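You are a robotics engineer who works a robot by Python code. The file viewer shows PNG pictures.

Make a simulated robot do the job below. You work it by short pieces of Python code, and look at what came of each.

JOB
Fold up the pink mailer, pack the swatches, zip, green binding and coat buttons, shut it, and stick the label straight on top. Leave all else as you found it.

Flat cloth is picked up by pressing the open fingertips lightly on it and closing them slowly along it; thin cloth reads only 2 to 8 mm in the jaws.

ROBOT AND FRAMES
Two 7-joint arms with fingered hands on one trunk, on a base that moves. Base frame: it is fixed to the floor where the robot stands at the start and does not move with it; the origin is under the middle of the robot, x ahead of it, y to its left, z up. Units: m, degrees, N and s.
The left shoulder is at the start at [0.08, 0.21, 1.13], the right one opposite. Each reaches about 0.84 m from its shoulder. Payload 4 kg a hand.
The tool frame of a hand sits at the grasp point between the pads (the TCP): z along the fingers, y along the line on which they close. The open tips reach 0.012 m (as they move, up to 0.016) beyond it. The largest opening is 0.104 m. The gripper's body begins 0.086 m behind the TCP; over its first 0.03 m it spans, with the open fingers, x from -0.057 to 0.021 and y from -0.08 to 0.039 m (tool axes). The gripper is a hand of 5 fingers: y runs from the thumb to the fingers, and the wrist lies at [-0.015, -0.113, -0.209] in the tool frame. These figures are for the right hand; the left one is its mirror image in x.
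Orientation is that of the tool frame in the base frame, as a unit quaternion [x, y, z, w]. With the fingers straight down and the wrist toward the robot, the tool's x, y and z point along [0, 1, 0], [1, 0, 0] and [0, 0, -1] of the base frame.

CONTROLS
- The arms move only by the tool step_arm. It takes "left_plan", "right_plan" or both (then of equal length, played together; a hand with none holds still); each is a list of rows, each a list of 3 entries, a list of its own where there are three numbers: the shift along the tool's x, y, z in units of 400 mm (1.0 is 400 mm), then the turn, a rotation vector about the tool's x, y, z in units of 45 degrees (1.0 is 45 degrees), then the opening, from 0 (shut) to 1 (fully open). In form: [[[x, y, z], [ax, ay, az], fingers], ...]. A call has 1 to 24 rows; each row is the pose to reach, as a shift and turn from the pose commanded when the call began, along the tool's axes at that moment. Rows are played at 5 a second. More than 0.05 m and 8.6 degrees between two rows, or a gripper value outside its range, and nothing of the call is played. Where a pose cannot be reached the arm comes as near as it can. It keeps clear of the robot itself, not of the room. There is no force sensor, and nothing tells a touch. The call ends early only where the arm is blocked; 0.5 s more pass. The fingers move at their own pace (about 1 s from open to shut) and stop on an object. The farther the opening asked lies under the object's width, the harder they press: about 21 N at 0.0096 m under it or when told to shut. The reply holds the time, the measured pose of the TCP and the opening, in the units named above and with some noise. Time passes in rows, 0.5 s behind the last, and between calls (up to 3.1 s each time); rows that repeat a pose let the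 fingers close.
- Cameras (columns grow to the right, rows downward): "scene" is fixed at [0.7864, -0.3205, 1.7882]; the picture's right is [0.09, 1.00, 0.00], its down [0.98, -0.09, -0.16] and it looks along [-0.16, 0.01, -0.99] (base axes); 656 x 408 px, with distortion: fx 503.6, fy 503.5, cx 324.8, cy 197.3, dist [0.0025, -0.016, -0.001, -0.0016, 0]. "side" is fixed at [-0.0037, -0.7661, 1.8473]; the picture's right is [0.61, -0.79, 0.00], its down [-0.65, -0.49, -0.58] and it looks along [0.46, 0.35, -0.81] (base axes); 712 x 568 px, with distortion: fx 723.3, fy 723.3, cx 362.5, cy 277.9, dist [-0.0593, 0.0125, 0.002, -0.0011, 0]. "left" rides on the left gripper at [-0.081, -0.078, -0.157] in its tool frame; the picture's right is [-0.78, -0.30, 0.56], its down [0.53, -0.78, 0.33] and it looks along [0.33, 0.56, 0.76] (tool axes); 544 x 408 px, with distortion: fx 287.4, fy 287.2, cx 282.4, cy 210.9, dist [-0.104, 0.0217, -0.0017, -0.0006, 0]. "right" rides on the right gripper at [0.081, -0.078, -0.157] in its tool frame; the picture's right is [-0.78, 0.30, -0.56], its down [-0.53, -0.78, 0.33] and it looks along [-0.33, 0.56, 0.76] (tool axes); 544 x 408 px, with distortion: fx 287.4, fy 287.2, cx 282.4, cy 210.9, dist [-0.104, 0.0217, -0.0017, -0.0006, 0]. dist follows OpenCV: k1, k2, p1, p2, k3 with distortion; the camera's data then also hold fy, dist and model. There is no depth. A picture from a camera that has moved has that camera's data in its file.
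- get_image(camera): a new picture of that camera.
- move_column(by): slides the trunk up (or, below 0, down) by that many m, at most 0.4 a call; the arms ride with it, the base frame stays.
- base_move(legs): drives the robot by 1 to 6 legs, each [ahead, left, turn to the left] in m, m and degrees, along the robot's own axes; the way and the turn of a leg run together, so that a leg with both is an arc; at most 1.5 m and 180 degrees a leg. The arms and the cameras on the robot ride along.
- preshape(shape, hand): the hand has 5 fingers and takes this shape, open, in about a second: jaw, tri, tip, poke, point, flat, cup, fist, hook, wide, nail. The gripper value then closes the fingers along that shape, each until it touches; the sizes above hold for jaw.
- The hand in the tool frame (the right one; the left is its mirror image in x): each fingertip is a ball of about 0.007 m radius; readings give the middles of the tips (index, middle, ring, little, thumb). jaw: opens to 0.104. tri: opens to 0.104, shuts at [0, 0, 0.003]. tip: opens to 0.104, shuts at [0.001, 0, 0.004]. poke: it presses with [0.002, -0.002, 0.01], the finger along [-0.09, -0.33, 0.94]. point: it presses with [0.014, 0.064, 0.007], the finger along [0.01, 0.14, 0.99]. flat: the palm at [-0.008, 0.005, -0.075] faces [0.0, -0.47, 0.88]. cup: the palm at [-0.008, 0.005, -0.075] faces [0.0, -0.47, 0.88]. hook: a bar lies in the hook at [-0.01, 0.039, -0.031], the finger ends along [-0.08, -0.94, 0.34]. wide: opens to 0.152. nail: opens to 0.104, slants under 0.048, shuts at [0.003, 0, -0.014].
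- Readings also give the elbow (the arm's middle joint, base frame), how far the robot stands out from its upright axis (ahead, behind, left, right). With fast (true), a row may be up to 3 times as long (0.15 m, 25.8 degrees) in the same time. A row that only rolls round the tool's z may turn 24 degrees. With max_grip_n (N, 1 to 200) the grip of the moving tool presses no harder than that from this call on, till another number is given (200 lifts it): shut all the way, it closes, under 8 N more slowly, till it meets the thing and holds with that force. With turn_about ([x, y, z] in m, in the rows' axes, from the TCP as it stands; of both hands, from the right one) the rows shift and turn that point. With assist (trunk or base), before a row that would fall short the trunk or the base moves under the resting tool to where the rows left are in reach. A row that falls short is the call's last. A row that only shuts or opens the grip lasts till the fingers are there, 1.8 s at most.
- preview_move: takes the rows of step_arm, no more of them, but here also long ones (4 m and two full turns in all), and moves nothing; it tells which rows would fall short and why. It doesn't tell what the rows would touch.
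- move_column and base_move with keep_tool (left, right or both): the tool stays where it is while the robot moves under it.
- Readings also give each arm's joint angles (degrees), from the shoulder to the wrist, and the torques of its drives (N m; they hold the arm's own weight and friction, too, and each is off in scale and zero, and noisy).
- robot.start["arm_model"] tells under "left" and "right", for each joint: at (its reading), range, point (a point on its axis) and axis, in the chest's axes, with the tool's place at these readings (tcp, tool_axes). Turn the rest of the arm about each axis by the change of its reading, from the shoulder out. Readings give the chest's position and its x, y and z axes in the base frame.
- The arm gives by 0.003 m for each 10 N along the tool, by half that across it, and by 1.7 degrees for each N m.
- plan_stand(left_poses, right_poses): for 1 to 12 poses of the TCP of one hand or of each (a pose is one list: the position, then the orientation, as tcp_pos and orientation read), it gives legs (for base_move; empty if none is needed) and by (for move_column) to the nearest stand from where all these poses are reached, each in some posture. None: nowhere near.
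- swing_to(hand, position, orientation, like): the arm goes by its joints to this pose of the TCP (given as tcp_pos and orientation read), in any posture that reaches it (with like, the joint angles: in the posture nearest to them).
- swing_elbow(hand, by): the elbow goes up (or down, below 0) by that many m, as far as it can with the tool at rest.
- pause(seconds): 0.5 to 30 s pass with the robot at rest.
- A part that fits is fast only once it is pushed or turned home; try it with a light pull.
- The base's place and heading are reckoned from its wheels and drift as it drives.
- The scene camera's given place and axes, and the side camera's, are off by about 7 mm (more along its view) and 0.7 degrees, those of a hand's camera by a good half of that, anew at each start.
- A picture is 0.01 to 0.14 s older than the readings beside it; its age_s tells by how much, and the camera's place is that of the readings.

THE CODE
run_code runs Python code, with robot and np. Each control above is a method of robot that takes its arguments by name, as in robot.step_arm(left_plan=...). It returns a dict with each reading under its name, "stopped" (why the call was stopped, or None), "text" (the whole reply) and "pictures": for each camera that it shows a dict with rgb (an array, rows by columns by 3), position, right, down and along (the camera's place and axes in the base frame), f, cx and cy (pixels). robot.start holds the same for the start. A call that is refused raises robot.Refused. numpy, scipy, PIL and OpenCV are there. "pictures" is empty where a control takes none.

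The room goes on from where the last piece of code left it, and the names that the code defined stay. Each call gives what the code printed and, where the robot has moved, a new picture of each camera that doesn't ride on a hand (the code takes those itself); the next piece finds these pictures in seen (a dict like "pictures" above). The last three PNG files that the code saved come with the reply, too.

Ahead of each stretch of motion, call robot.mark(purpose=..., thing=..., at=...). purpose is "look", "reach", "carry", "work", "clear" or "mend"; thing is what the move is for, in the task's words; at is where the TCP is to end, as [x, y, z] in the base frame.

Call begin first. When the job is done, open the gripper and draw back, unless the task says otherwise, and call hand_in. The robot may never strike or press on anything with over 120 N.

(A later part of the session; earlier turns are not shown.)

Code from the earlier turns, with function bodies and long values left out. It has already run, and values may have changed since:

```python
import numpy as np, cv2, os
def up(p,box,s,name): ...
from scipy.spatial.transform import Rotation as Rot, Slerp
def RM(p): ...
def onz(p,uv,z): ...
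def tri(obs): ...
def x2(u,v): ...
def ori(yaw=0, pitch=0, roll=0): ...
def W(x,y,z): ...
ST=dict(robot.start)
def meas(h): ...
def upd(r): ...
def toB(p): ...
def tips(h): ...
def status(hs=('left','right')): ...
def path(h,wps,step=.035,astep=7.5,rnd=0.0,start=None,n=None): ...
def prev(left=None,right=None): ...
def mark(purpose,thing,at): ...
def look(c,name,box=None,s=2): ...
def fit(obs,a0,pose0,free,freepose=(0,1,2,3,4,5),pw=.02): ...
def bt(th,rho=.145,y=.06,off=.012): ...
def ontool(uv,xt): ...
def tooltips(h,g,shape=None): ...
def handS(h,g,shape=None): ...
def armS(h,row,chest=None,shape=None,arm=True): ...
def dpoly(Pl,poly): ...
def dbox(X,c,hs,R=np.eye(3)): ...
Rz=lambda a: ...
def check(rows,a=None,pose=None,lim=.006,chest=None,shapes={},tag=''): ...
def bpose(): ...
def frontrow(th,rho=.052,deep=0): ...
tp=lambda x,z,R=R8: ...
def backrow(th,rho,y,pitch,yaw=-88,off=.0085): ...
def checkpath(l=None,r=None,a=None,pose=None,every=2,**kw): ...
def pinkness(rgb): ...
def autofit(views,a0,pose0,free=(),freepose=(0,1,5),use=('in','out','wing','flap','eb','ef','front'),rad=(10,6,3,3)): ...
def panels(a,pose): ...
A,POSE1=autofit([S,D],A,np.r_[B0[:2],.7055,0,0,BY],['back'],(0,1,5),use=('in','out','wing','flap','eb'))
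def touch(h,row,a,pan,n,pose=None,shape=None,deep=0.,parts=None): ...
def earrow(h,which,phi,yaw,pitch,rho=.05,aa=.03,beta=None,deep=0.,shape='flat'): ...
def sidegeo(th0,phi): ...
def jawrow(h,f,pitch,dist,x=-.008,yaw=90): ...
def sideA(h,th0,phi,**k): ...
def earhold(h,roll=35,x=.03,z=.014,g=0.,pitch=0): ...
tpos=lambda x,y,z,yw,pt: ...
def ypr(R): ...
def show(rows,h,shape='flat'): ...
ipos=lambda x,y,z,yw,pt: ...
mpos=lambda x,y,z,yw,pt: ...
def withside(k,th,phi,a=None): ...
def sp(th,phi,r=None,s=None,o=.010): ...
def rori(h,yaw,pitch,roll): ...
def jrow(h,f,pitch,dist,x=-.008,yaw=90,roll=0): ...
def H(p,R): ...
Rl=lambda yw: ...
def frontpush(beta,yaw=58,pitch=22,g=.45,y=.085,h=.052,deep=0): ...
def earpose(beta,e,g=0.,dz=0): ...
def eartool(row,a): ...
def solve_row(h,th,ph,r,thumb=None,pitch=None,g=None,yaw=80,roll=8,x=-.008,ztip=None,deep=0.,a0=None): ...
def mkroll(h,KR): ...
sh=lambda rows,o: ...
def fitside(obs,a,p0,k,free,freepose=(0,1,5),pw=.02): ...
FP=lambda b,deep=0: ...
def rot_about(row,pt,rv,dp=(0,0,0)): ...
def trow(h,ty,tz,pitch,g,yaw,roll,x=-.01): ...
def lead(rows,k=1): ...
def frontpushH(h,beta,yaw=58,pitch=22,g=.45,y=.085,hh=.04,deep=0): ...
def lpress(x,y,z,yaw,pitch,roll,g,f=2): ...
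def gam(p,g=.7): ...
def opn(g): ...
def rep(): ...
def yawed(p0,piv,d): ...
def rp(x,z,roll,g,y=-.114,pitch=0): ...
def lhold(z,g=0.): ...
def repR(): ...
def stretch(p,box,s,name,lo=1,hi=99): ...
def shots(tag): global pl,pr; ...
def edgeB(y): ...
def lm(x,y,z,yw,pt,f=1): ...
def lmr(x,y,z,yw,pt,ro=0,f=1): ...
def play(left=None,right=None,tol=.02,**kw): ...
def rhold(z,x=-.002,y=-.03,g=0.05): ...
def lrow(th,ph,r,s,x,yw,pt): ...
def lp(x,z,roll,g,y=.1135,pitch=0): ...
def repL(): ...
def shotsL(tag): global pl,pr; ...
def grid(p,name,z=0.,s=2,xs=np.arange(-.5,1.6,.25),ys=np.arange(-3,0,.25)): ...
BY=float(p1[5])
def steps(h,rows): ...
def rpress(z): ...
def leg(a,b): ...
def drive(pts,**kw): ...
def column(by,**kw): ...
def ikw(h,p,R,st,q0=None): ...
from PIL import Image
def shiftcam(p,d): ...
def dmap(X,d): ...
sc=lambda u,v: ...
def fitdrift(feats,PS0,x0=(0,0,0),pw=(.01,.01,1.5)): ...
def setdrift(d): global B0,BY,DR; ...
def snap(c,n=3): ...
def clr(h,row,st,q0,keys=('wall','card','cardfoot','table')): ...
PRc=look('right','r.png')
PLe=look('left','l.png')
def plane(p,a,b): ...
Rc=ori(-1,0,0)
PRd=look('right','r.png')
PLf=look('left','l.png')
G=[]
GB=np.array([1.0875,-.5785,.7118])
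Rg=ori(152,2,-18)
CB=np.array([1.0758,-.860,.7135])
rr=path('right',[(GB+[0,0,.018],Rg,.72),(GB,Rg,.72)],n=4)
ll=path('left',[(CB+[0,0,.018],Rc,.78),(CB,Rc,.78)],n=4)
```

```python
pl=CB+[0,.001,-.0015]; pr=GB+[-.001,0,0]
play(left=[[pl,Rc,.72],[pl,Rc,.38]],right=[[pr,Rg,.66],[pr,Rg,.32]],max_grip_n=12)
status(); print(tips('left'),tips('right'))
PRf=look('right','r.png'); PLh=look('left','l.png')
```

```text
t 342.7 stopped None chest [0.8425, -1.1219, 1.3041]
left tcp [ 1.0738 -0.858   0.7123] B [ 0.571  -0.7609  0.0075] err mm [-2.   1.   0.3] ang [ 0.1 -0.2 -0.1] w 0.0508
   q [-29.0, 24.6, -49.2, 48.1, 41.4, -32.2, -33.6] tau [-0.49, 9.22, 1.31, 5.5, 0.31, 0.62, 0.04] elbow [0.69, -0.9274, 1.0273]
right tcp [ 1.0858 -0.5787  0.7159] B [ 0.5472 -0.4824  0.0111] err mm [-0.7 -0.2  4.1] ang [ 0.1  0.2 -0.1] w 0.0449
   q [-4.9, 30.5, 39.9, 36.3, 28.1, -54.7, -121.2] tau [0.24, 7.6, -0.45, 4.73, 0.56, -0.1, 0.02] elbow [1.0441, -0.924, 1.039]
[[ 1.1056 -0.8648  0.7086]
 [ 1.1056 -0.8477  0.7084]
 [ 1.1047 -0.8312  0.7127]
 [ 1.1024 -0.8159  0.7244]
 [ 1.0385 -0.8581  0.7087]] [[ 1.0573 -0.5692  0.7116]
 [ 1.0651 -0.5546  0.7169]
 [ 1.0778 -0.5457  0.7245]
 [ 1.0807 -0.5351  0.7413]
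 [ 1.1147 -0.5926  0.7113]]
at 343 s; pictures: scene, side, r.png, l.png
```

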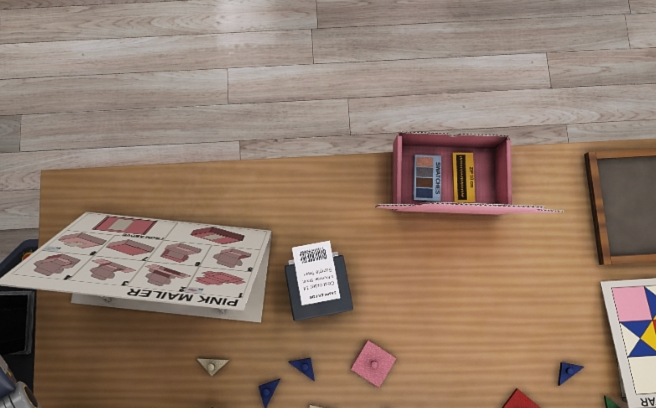

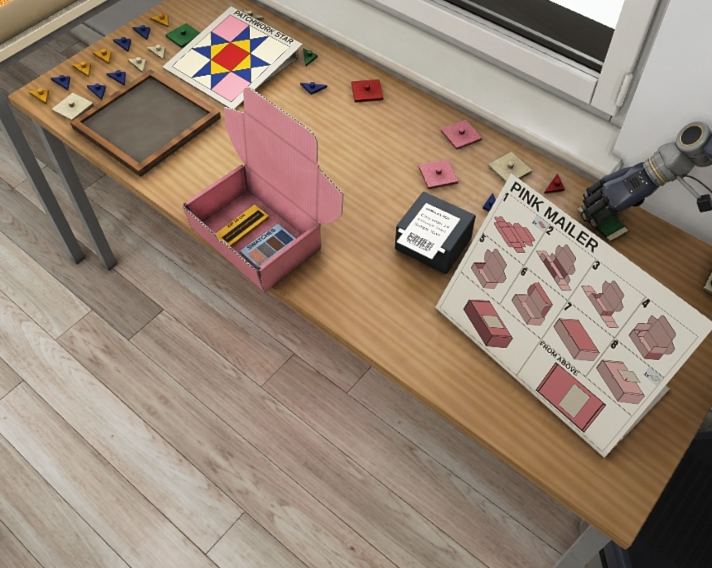

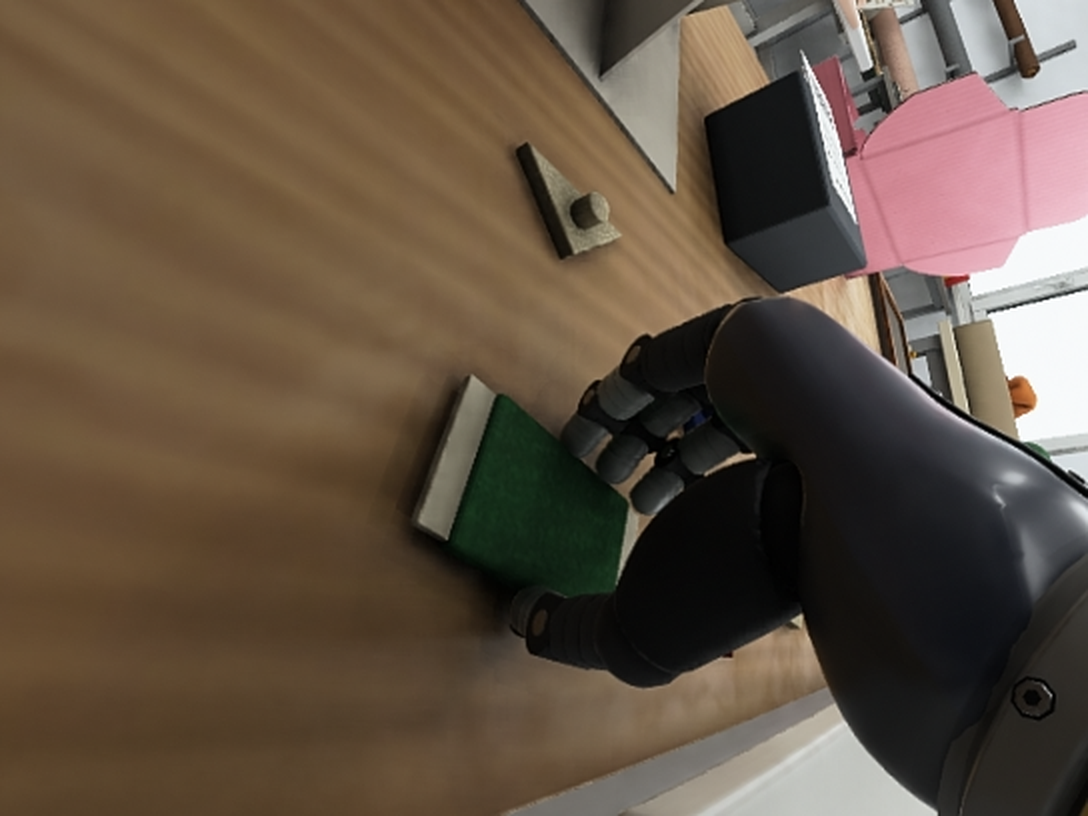

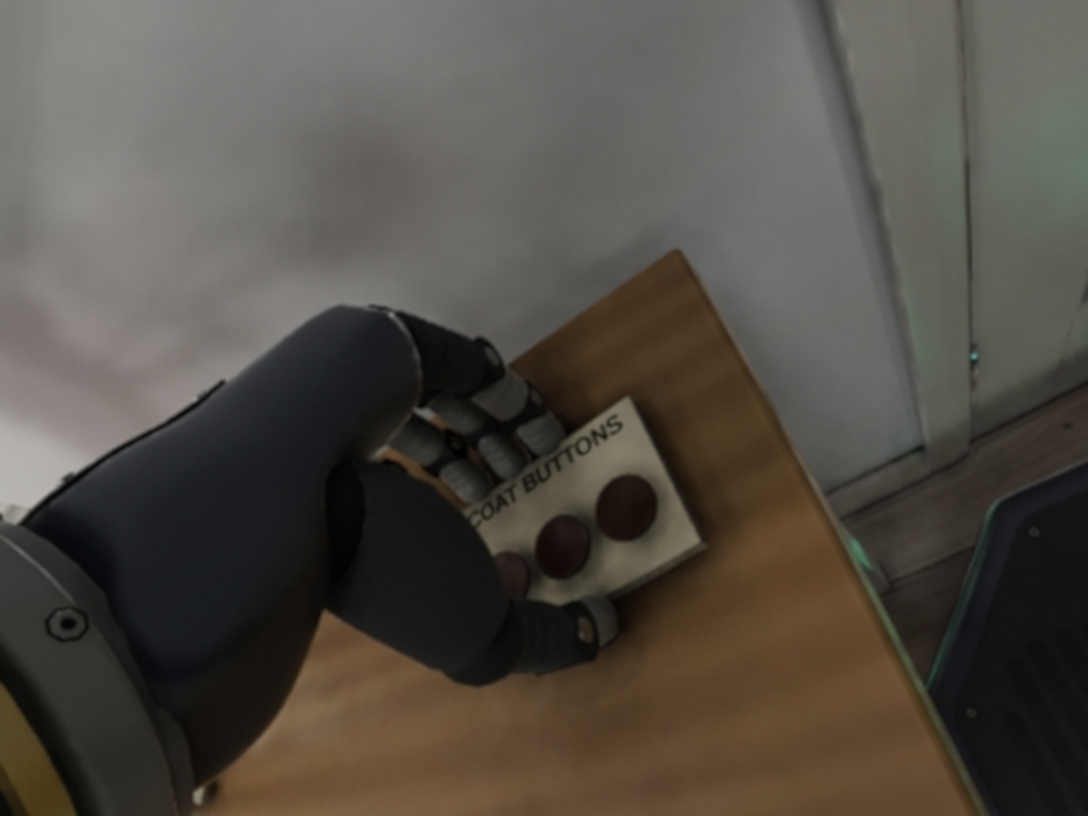

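```python
mark('carry','green binding and coat buttons',pr+[0,0,.03])
play(left=[[pl+[0,0,z],Rc,.38] for z in(.007,.017,.03)],right=[[pr+[0,0,z],Rg,.32] for z in(.007,.017,.03)])
status(); print(ST['left_fingertips'],ST['right_fingertips'])
PRg=look('right','r.png'); PLi=look('left','l.png')
```

```text
t 343.8 stopped None chest [0.8427, -1.1218, 1.3041]
left tcp [ 1.0732 -0.8588  0.7426] B [ 0.5705 -0.7618  0.0378] err mm [-2.6  0.2  0.6] ang [ 0.1 -0.1 -0.1] w 0.0501
   q [-25.8, 22.9, -48.9, 56.4, 36.1, -38.5, -29.8] tau [-0.68, 9.7, 1.51, 6.14, 0.39, 0.71, 0.0] elbow [0.6803, -0.9276, 1.0212]
right tcp [ 1.0862 -0.58    0.7438] B [ 0.5478 -0.4836  0.039 ] err mm [-0.3 -1.5  2. ] ang [0.  0.3 0.1] w 0.0444
   q [-8.0, 28.1, 39.3, 45.8, 27.6, -59.8, -115.4] tau [0.59, 8.23, -1.06, 5.13, 0.7, -0.05, 0.0] elbow [1.0398, -0.9367, 1.0363]
[[-0.0062, 0.0319, 0.0038], [0.0109, 0.0316, 0.004], [0.0273, 0.0278, -0.0003], [0.0427, 0.0278, -0.0119], [0.0, -0.0354, 0.0032]] [[0.0062, 0.0295, 0.0037], [-0.0112, 0.0295, 0.0037], [-0.0265, 0.022, 0.0001], [-0.0419, 0.0239, -0.0118], [0.0001, -0.0322, 0.0035]]
at 344 s; pictures: scene, side, r.png, l.png
```

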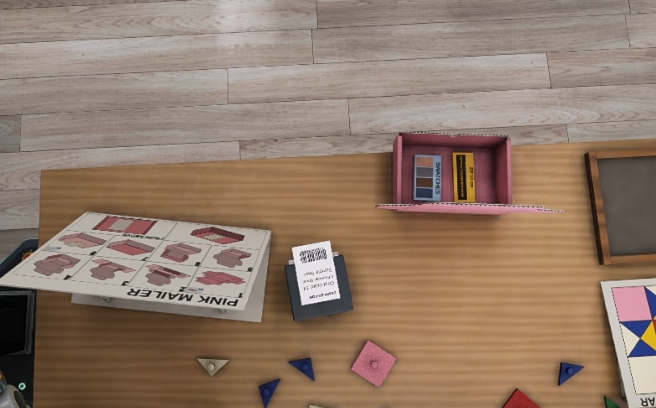

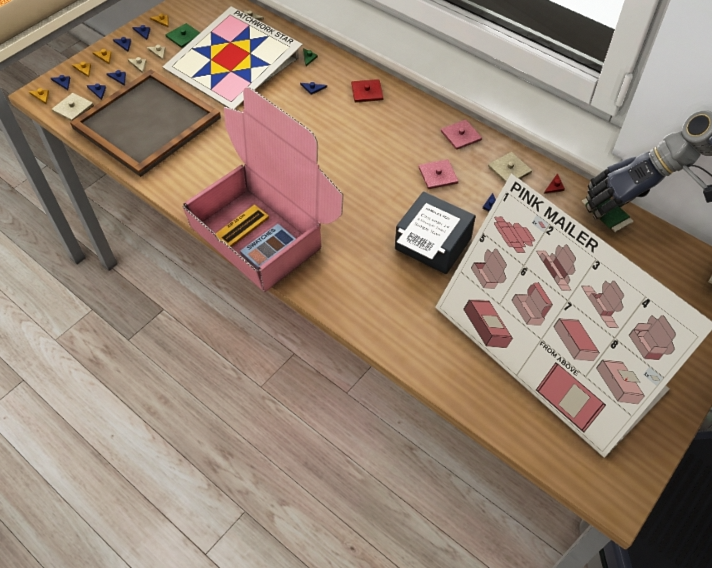

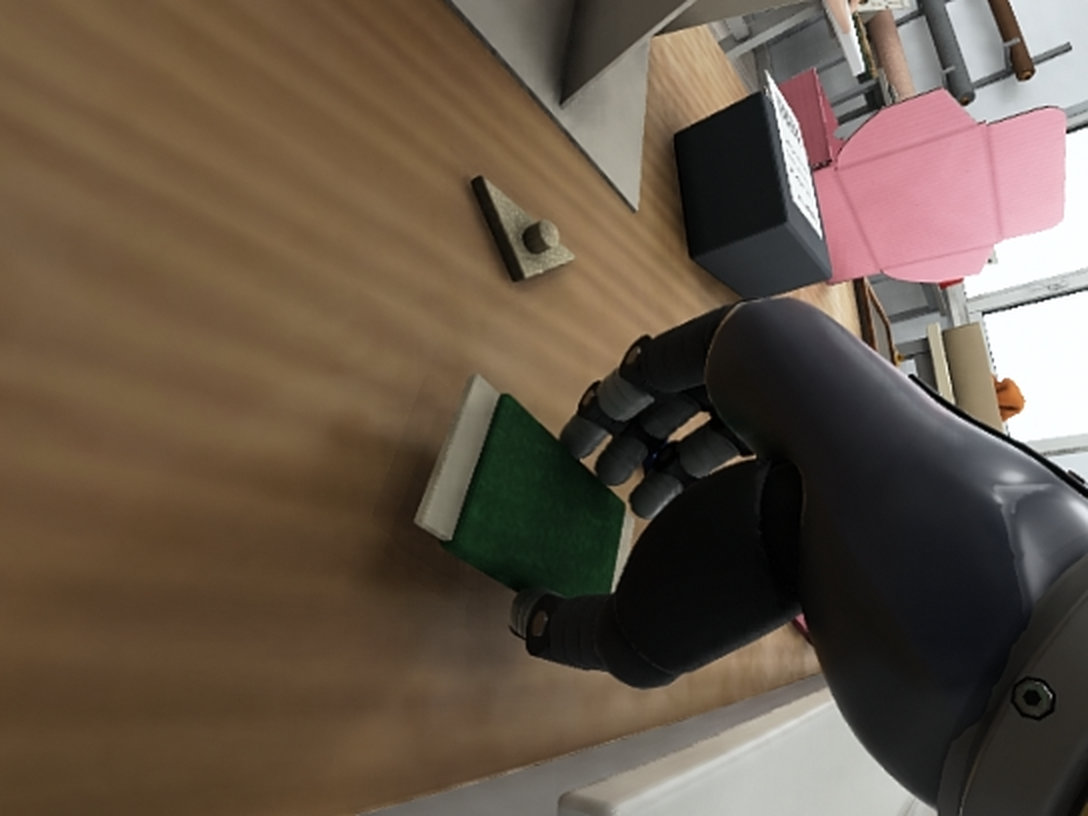

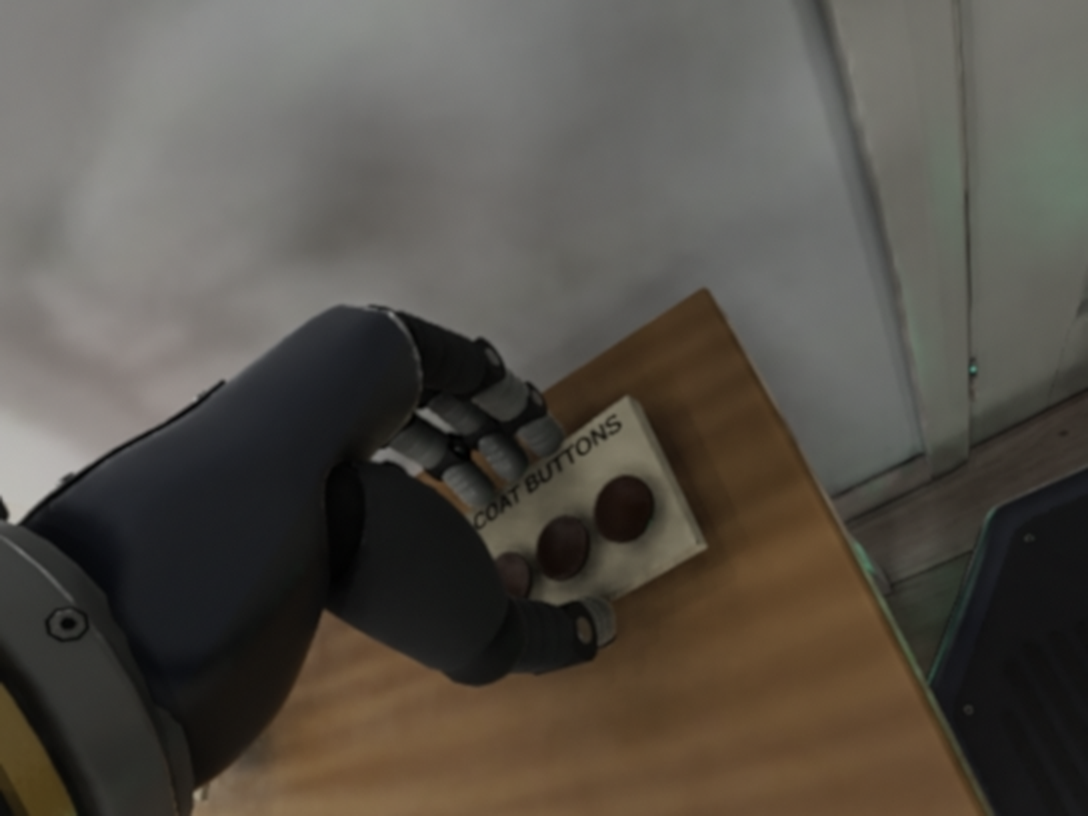

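```python
bx,by,bh=ST['robot x, y, heading']; O=np.array([bx,by,0])
TLw=O+Rz(bh)@np.array([.345,.12,1.035]); TRw=O+Rz(bh)@np.array([.325,-.14,1.025])
ll=path('left',[(CB+[-.055,-.005,.11],Rc,None),(np.array([.87,-.83,1.02]),ori(8,0,10),None),(TLw,ori(bh-72,0,14),None)],rnd=1.5,step=.036)
rr=path('right',[(GB+[-.025,-.065,.16],ori(150,2,-18),None),(TRw,ori(bh+64,2,-16),None)],rnd=1.5,n=len(ll)+3)
print(len(ll),len(rr),steps('left',ll),steps('right',rr)); checkpath(ll,rr,lim=.035,every=1); prev(ll+[ll[-1]]*3,rr)
```

```text
14 17 (np.float64(0.034), np.float64(1.9)) (np.float64(0.023), np.float64(0.3))
0 l/card:forearm+33 | r/wall:wrist+23 | hands cam-forearm 42
1 r/wall:wrist+27 | hands cam-forearm 28
2 r/wall:wrist+30 | hands cam-forearm 34
3 r/wall:wrist+34 | hands cam-forearm 49
4 hands little-cam 54
5 hands ring-cam 58
6 hands middle-cam 67
7 hands middle-cam 76
8 hands middle-cam 91
9 hands middle-cam 113
10 hands middle-palm 123
11 hands middle-palm 133
12 hands middle-index 151
13 hands middle-index 174
14 hands middle-index 168
15 hands middle-middle 163
16 hands middle-middle 159
left every row is in reach
left fingertips at the last pose, as now bent (base frame): [[0.781, -0.771, 1.029], [0.777, -0.755, 1.033], [0.77, -0.741, 1.041], [0.767, -0.729, 1.057], [0.714, -0.78, 1.032]]
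right every row is in reach
right fingertips at the last pose, as now bent (base frame): [[0.979, -0.806, 1.022], [0.988, -0.792, 1.026], [1.002, -0.784, 1.034], [1.006, -0.774, 1.05], [1.035, -0.833, 1.022]]
at 344 s; pictures: scene, side
```

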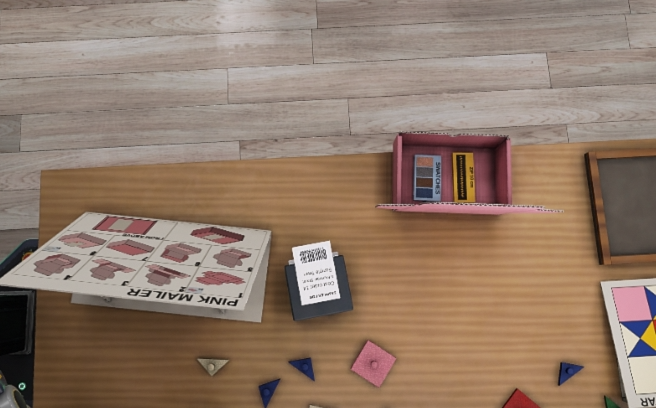

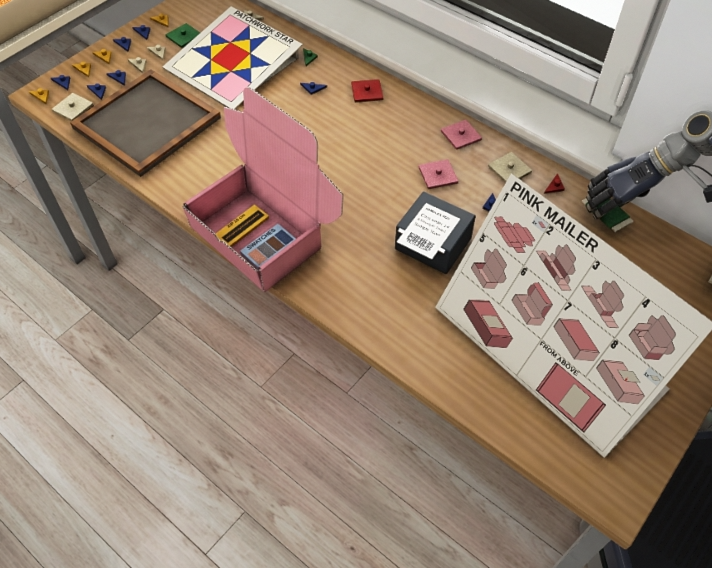

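```python
mark('carry','green binding and coat buttons',[.59,-.14,1.025])
play(left=ll,right=rr)
status(); print(ST['left_fingertips'],ST['right_fingertips'])
PRh=look('right','r.png'); PLj=look('left','l.png')
```

```text
t 347.7 stopped None chest [0.8406, -1.1235, 1.3041]
left tcp [ 0.747  -0.7718  1.0358] B [ 0.2359 -0.7172  0.331 ] err mm [-3.2  0.3  0.8] ang [ 0.2  0.1 -0.1] w 0.0491
   q [20.7, 5.8, -18.3, 133.0, 35.9, -109.6, -57.8] tau [0.18, 3.74, 0.31, 4.31, 0.45, 0.78, 0.01] elbow [0.6311, -1.0171, 1.0042]
right tcp [ 1.0056 -0.8156  1.0249] B [ 0.498  -0.7276  0.3201] err mm [-1.8 -0.5 -0.1] ang [ 0.   0.1 -0.1] w 0.0446
   q [-30.6, -8.6, 34.9, 139.6, 34.8, -98.6, -56.3] tau [0.35, 1.93, 0.85, 4.29, 0.49, 0.56, 0.0] elbow [1.0739, -1.125, 1.0115]
[[-0.0062, 0.0319, 0.0038], [0.0109, 0.0316, 0.004], [0.0278, 0.0263, 0.0001], [0.0427, 0.0278, -0.0119], [0.001, -0.0342, 0.0033]] [[0.0062, 0.0295, 0.0037], [-0.0112, 0.0295, 0.0037], [-0.0265, 0.022, 0.0001], [-0.0419, 0.0239, -0.0118], [0.0001, -0.0322, 0.0035]]
at 348 s; pictures: scene, side, r.png, l.png
```

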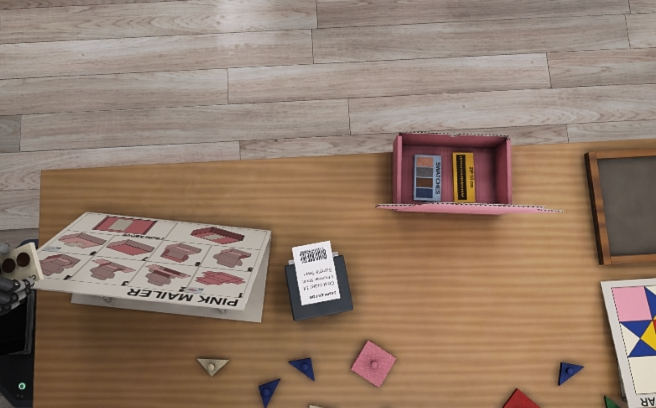

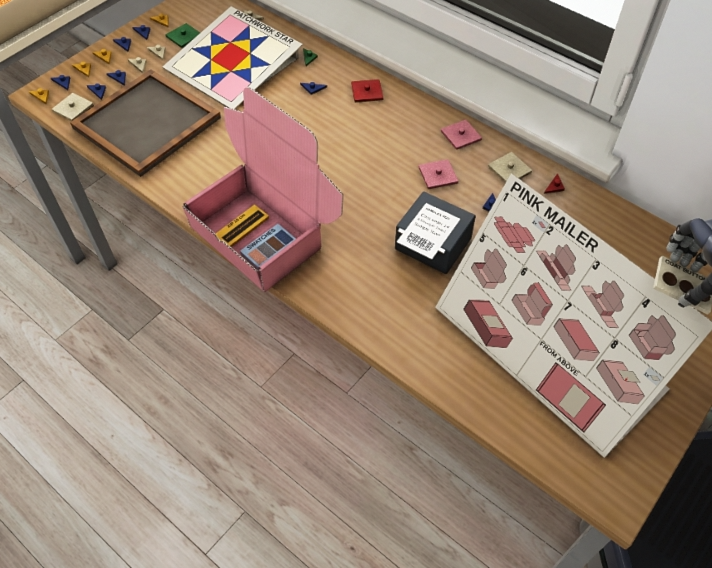

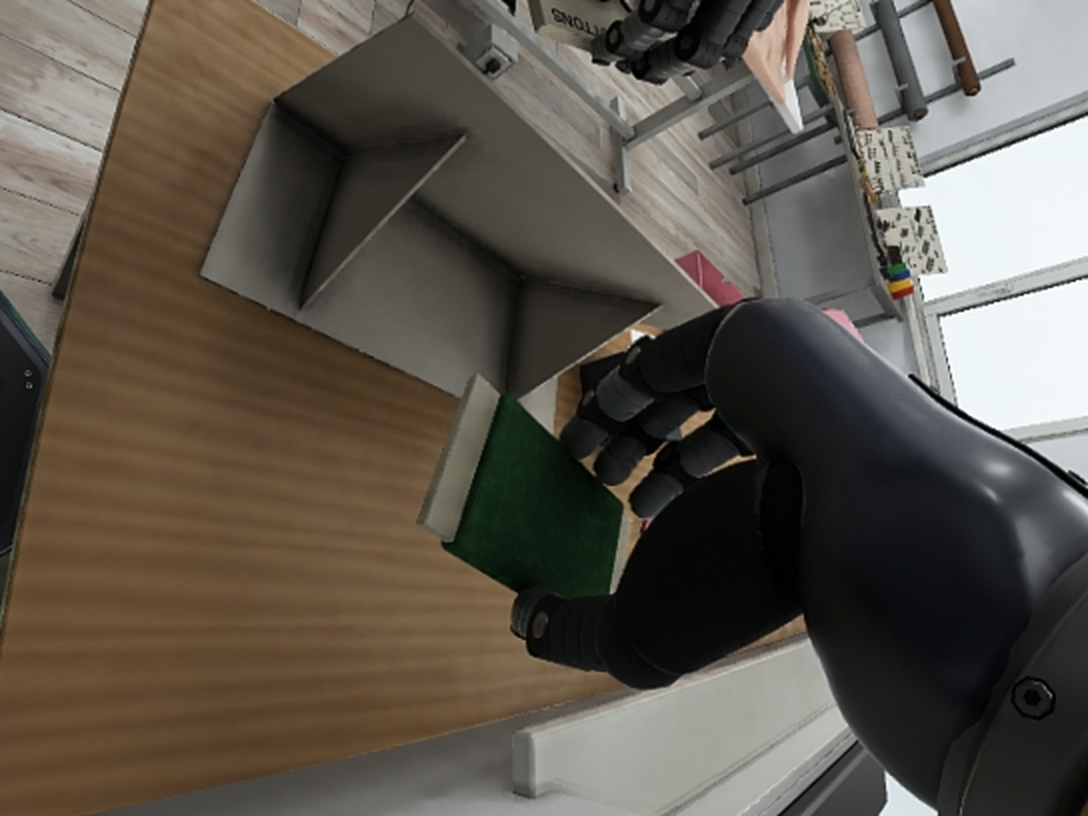

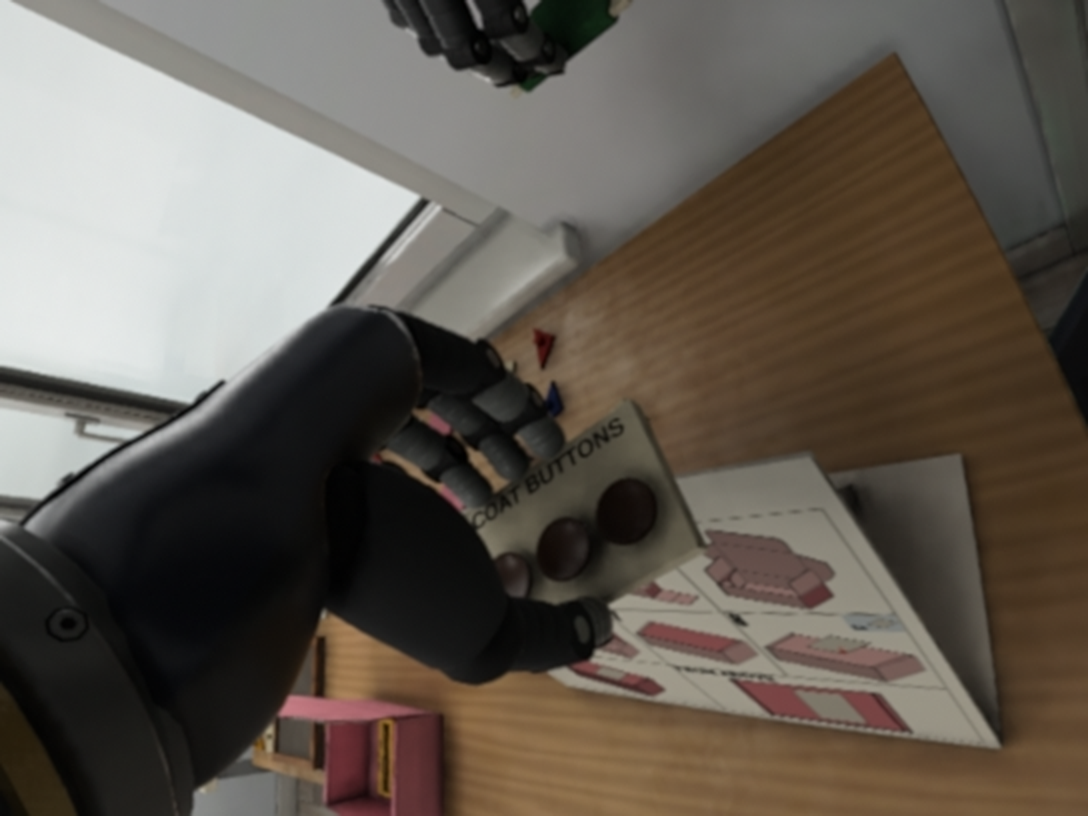

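```python
PSf=snap('side',6); up(PSf,(640,210,712,320),9,'a.png')
ims=[np.array(Image.fromarray(p['rgb']).crop((220,180,370,340)).resize((600,640),Image.LANCZOS)) for p in(PLh,PLi,PLj)]
Image.fromarray((255*(np.hstack(ims)/255)**.7).astype(np.uint8)).save('b.png')
up(PRh,(255,0,345,50),10,'c.png')
```

```text
at 348 s; pictures: a.png, b.png, c.png
```

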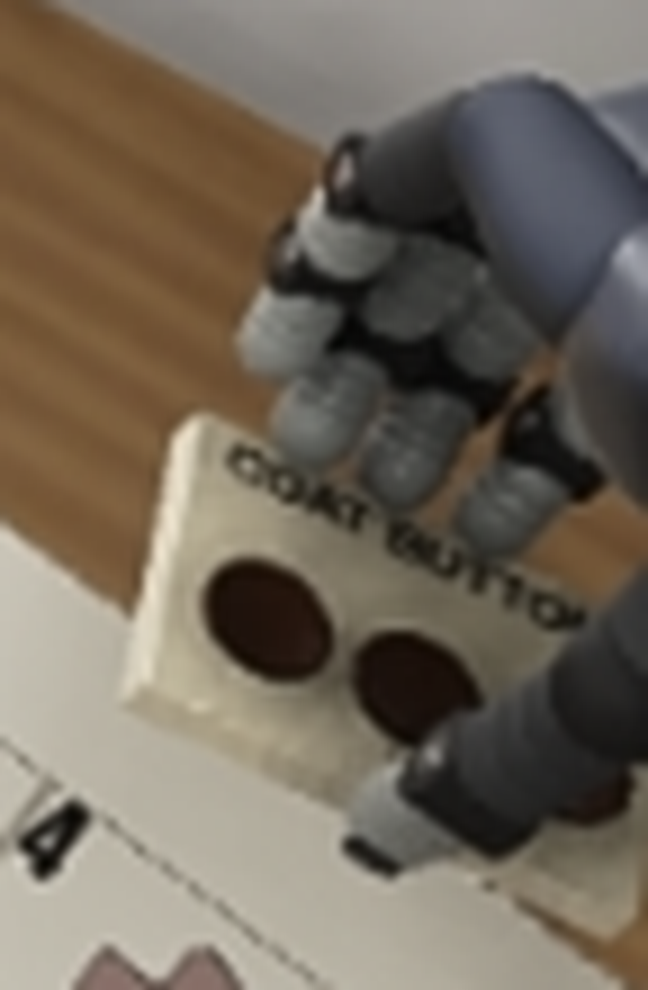

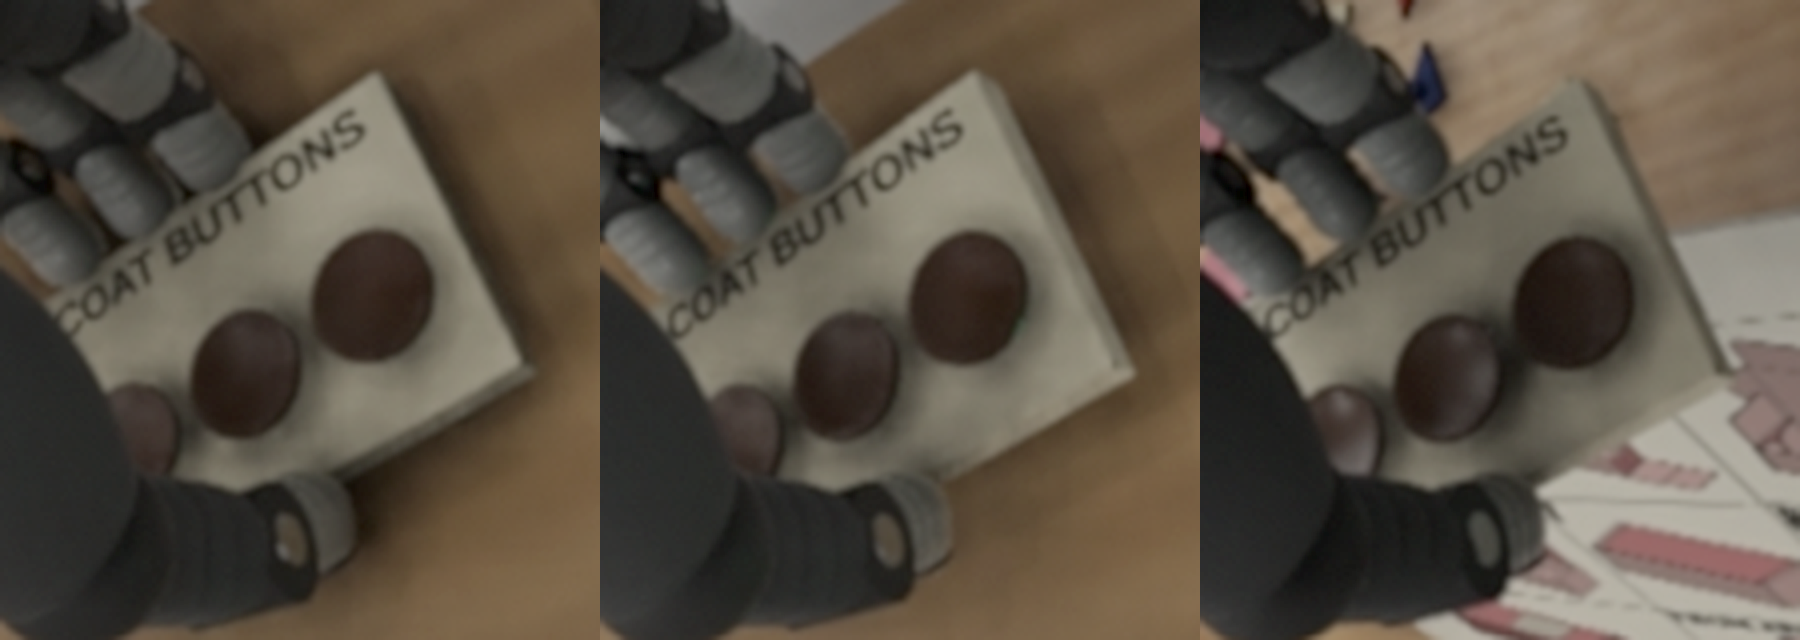

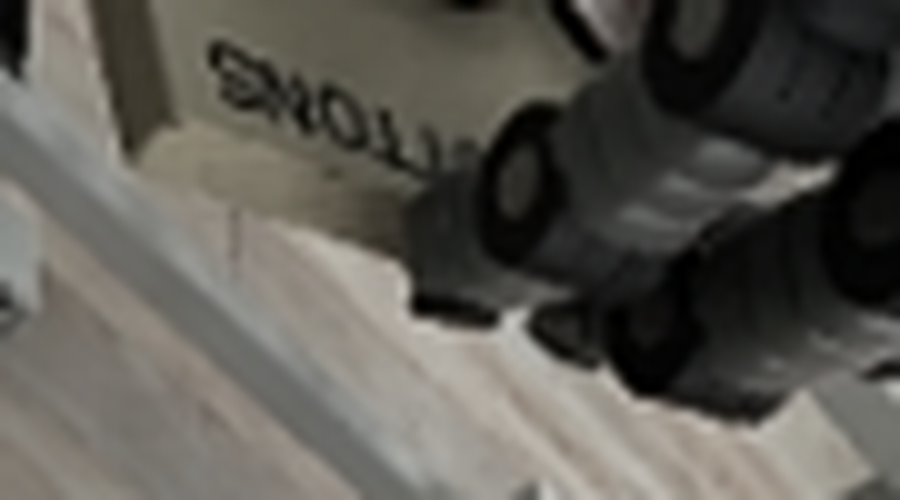

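```python
upd(robot.pause(seconds=2.0)); print(ST['t'],ST['left_fingertips'],ST['right_fingertips'])
PLk=snap('left',6)
ims=[np.array(Image.fromarray(p['rgb']).crop((220,180,370,340)).resize((600,640),Image.LANCZOS)) for p in(PLj,PLk)]
d=np.clip(128+3*(ims[1].astype(int)-ims[0]),0,255).astype(np.uint8)
Image.fromarray(np.hstack([(255*(np.hstack(ims)/255)**.7).astype(np.uint8),d])).save('b.png')
```

```text
349.7 [[-0.0065, 0.031, 0.0049], [0.0109, 0.0316, 0.004], [0.0278, 0.0263, 0.0001], [0.0427, 0.0278, -0.0119], [-0.0001, -0.0342, 0.0021]] [[0.0062, 0.0295, 0.0037], [-0.0112, 0.0295, 0.0037], [-0.0265, 0.022, 0.0001], [-0.0419, 0.0239, -0.0118], [0.0001, -0.0322, 0.0035]]
at 350 s; pictures: scene, side, b.png
```

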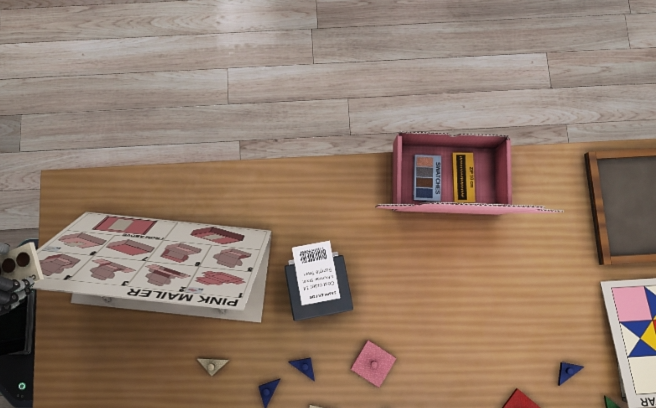

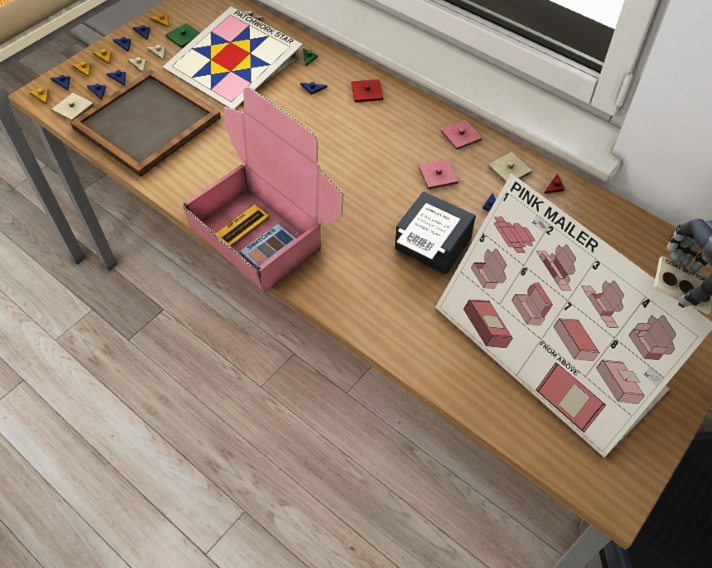

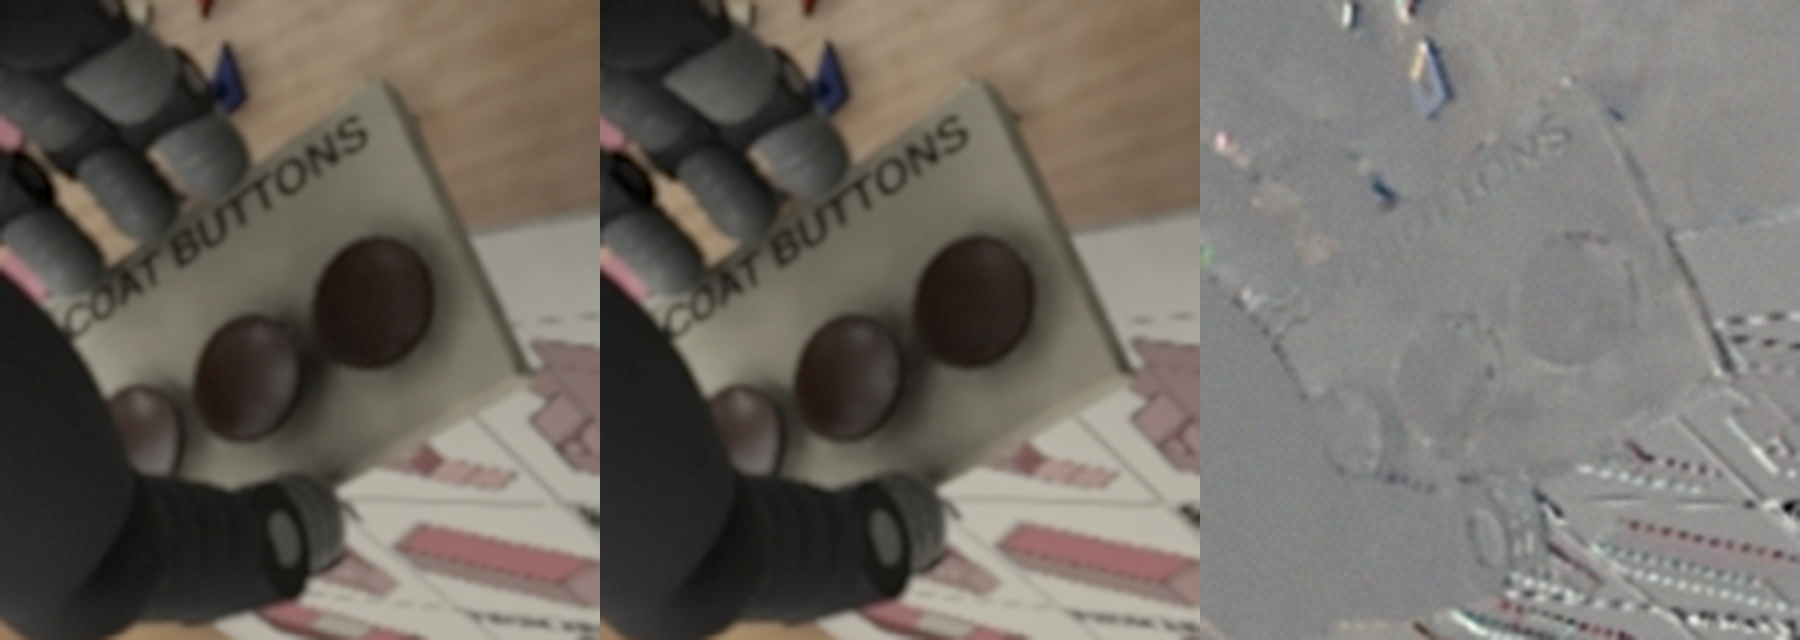

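```python
T_,P=panels(A,bpose())
for k in('lid','wingL','wingR','flap','front','back'): print(k,np.array(P[k]).round(4).tolist(),toB(T_[k][:3,3]).round(4))
```

```text
lid [[0.147, -0.104], [0.29, -0.104], [0.29, 0.104], [0.147, 0.104]] [ 0.0694 -0.     -0.0757]
wingL [[0.148, 0.104], [0.154, 0.125], [0.175, 0.146], [0.208, 0.166], [0.261, 0.166], [0.284, 0.104]] [ 0.0694 -0.     -0.0757]
wingR [[0.148, -0.104], [0.154, -0.125], [0.175, -0.146], [0.208, -0.166], [0.261, -0.166], [0.284, -0.104]] [ 0.0694 -0.     -0.0757]
flap [[0.29, -0.099], [0.34, -0.099], [0.351, -0.094], [0.356, -0.083], [0.356, 0.083], [0.351, 0.094], [0.34, 0.099], [0.29, 0.099]] [ 0.0694 -0.     -0.0757]
front [[-0.076, -0.1133], [-0.145, -0.1133], [-0.145, -0.012], [-0.134, 0.0], [-0.145, 0.012], [-0.145, 0.1133], [-0.076, 0.1133]] [-0.0735 -0.     -0.076 ]
back [[0.076, -0.1133], [0.147, -0.1133], [0.147, 0.1133], [0.076, 0.1133]] [ 0.0694 -0.     -0.0757]
at 350 s; pictures: none, as the robot has not moved
```

```python
HB=np.array([.0825,0,.071])
def lidax(phi):
    f=np.radians(phi); R=Rz(BY); return R@np.array([-np.cos(f),0,np.sin(f)]),R@np.array([0,1.,0]),R@np.array([np.sin(f),0,np.cos(f)])
def LP(phi,s,y,d=0.):
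    u,Y,n=lidax(phi); return W(*HB)+s*u+y*Y+d*n
def LR(h,phi,gam=0.,psi=0.):
    """fingers on the outer face, pointing inward; gam: toward the hinge; psi: toward the inner side"""
    u,Y,n=lidax(phi); sg=1 if h=='left' else -1; g=np.radians(gam)
    z=-sg*Y*np.cos(g)-u*np.sin(g); y=n; x=np.cross(y,z); R=np.c_[x,y,z]
    return R@Rot.from_euler('x',psi,degrees=True).as_matrix()
for st in [(.15,-.02,1.18,0),(.21,-.02,1.18,0),(.21,-.02,1.30,0),(.21,0.01,1.25,-7),(.26,0,1.30,-5)]:
    st=np.array(st,float); print(st)
    for gam_ in(0,30):
      for phi in(95,40):
        print('  ',gam_,phi,[ikw(h,LP(phi,.095,sg*.075),LR(h,phi,gam_),st,q0)[:3] for h,sg,q0 in(('left',1,[10,0,-20,90,40,-40,0]),('right',-1,[-10,0,20,90,40,-40,0]))])
```

```text
[ 0.15 -0.02  1.18  0.  ]
   0 95 [(array([ 12.,  22.,  -3.,  58.,  92., -69.,  -5.]), np.float64(0.0), np.float64(0.0)), (array([ -8.,  10.,  26.,  74.,  86., -63.,  -2.]), np.float64(0.0), np.float64(0.0))]
   0 40 [(array([   5.,   27.,   16.,   27.,  106., -103.,  -79.]), np.float64(0.0), np.float64(0.0)), (array([-13.,  12.,  39.,  48., 110., -95., -77.]), np.float64(0.0), np.float64(0.0))]
   30 95 [(array([ 16.,  25., -14.,  75.,  62., -69.,   9.]), np.float64(0.0), np.float64(0.0)), (array([ -7.,  13.,  21.,  90.,  49., -69.,  13.]), np.float64(0.0), np.float64(0.0))]
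   30 40 [(array([ 19.,   2.,  -7.,  70., 111., -70., -79.]), np.float64(0.0), np.float64(0.0)), (array([  7., -11.,   4.,  81., 120., -57., -88.]), np.float64(0.0), np.float64(0.0))]
[ 0.21 -0.02  1.18  0.  ]
   0 95 [(array([ 17.,  11.,  -8.,  72.,  91., -70.,  -2.]), np.float64(0.0), np.float64(0.0)), (array([ -6.,  -2.,  22.,  85.,  91., -62.,  -2.]), np.float64(0.0), np.float64(0.0))]
   0 40 [(array([  11.,   12.,    3.,   45.,  115., -100.,  -75.]), np.float64(0.0), np.float64(0.0)), (array([ -5.,  -1.,  23.,  59., 122., -92., -78.]), np.float64(0.0), np.float64(0.0))]
   30 95 [(array([ 19.,  14., -14.,  89.,  60., -73.,  10.]), np.float64(0.0), np.float64(0.0)), (array([ -8.,   2.,  21., 102.,  53., -68.,  14.]), np.float64(0.0), np.float64(0.0))]
   30 40 [(array([ 29.,  -9., -11.,  80., 107., -75., -79.]), np.float64(0.0), np.float64(0.0)), (array([ 19., -21.,  -2.,  88., 116., -64., -88.]), np.float64(0.0), np.float64(0.0))]
[ 0.21 -0.02  1.3   0.  ]
   0 95 [(array([ 10.,  18.,   2.,  40.,  97., -73., -29.]), np.float64(0.0), np.float64(0.0)), (array([ -8.,   4.,  28.,  56.,  98., -67., -28.]), np.float64(0.0), np.float64(0.0))]
   0 40 [(array([  13.,   27.,   23.,    3.,   85., -106., -102.]), np.float64(15.1), np.float64(6.7)), (array([  16.,   22.,   47.,    3.,   70., -108., -108.]), np.float64(4.1), np.float64(1.8))]
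   30 95 [(array([ 17.,  12., -13.,  69.,  67., -62., -12.]), np.float64(0.0), np.float64(0.0)), (array([ -9.,  -1.,  21.,  81.,  64., -55.,  -8.]), np.float64(0.0), np.float64(0.0))]
   30 40 [(array([  19.,    3.,   -4.,   44.,  115.,  -82., -103.]), np.float64(0.0), np.float64(0.0)), (array([  14.,   -9.,    2.,   54.,  126.,  -75., -109.]), np.float64(0.0), np.float64(0.0))]
[ 0.21  0.01  1.25 -7.  ]
   0 95 [(array([ 20.,   8.,  -5.,  62.,  95., -69., -17.]), np.float64(0.0), np.float64(0.0)), (array([-10.,   7.,  26.,  64.,  92., -68., -17.]), np.float64(0.0), np.float64(0.0))]
   0 40 [(array([  11.,   18.,   16.,   21.,  104., -108.,  -92.]), np.float64(0.0), np.float64(0.0)), (array([  -4.,   18.,   44.,   24.,   90., -109.,  -92.]), np.float64(0.0), np.float64(0.0))]
   30 95 [(array([ 21.,   6., -10.,  84.,  61., -65.,  -1.]), np.float64(0.0), np.float64(0.0)), (array([-10.,   5.,  20.,  85.,  58., -64.,  -0.]), np.float64(0.0), np.float64(0.0))]
   30 40 [(array([ 34.,  -9., -12.,  65., 111., -78., -94.]), np.float64(0.0), np.float64(0.0)), (array([  8., -10.,   4.,  66., 120., -71., -98.]), np.float64(0.0), np.float64(0.0))]
[ 0.26  0.    1.3  -5.  ]
   0 95 [(array([ 21.,   3.,  -5.,  56.,  97., -72., -27.]), np.float64(0.0), np.float64(0.0)), (array([ -6.,  -1.,  23.,  60.,  99., -69., -28.]), np.float64(0.0), np.float64(0.0))]
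   0 40 [(array([  18.,   22.,   22.,    3.,   85., -112., -107.]), np.float64(4.1), np.float64(1.8)), (array([  17.,   20.,   44.,    3.,   67., -113., -109.]), np.float64(0.7), np.float64(0.3))]
   30 95 [(array([ 21.,  -2.,  -9.,  82.,  64., -63., -12.]), np.float64(0.0), np.float64(0.0)), (array([-10.,  -6.,  20.,  86.,  67., -57., -10.]), np.float64(0.0), np.float64(0.0))]
   30 40 [(array([  37.,  -10.,  -10.,   54.,  108.,  -87., -103.]), np.float64(0.0), np.float64(0.0)), (array([  18.,  -13.,    2.,   57.,  118.,  -81., -107.]), np.float64(0.0), np.float64(0.0))]
at 350 s; pictures: none, as the robot has not moved
```

```python
mark('carry','green binding and coat buttons',[.53,-.15,.90])
drive([(0.47,-1.36,55),(0.125,-0.85,10),(0.215,0.0,-4)])
print(ST['left_grip_width'],ST['right_grip_width'],meas('left')[0],meas('right')[0])
PRi=look('right','r.png'); PLl=look('left','l.png')
```

```text
drive None [0.1831, 0.0003, -2.2] t 360.3 []
0.0398 0.0434 [0.5316 0.1092 1.0347] [ 0.5008 -0.1503  1.0249]
at 360 s; pictures: scene, side, r.png, l.png
```

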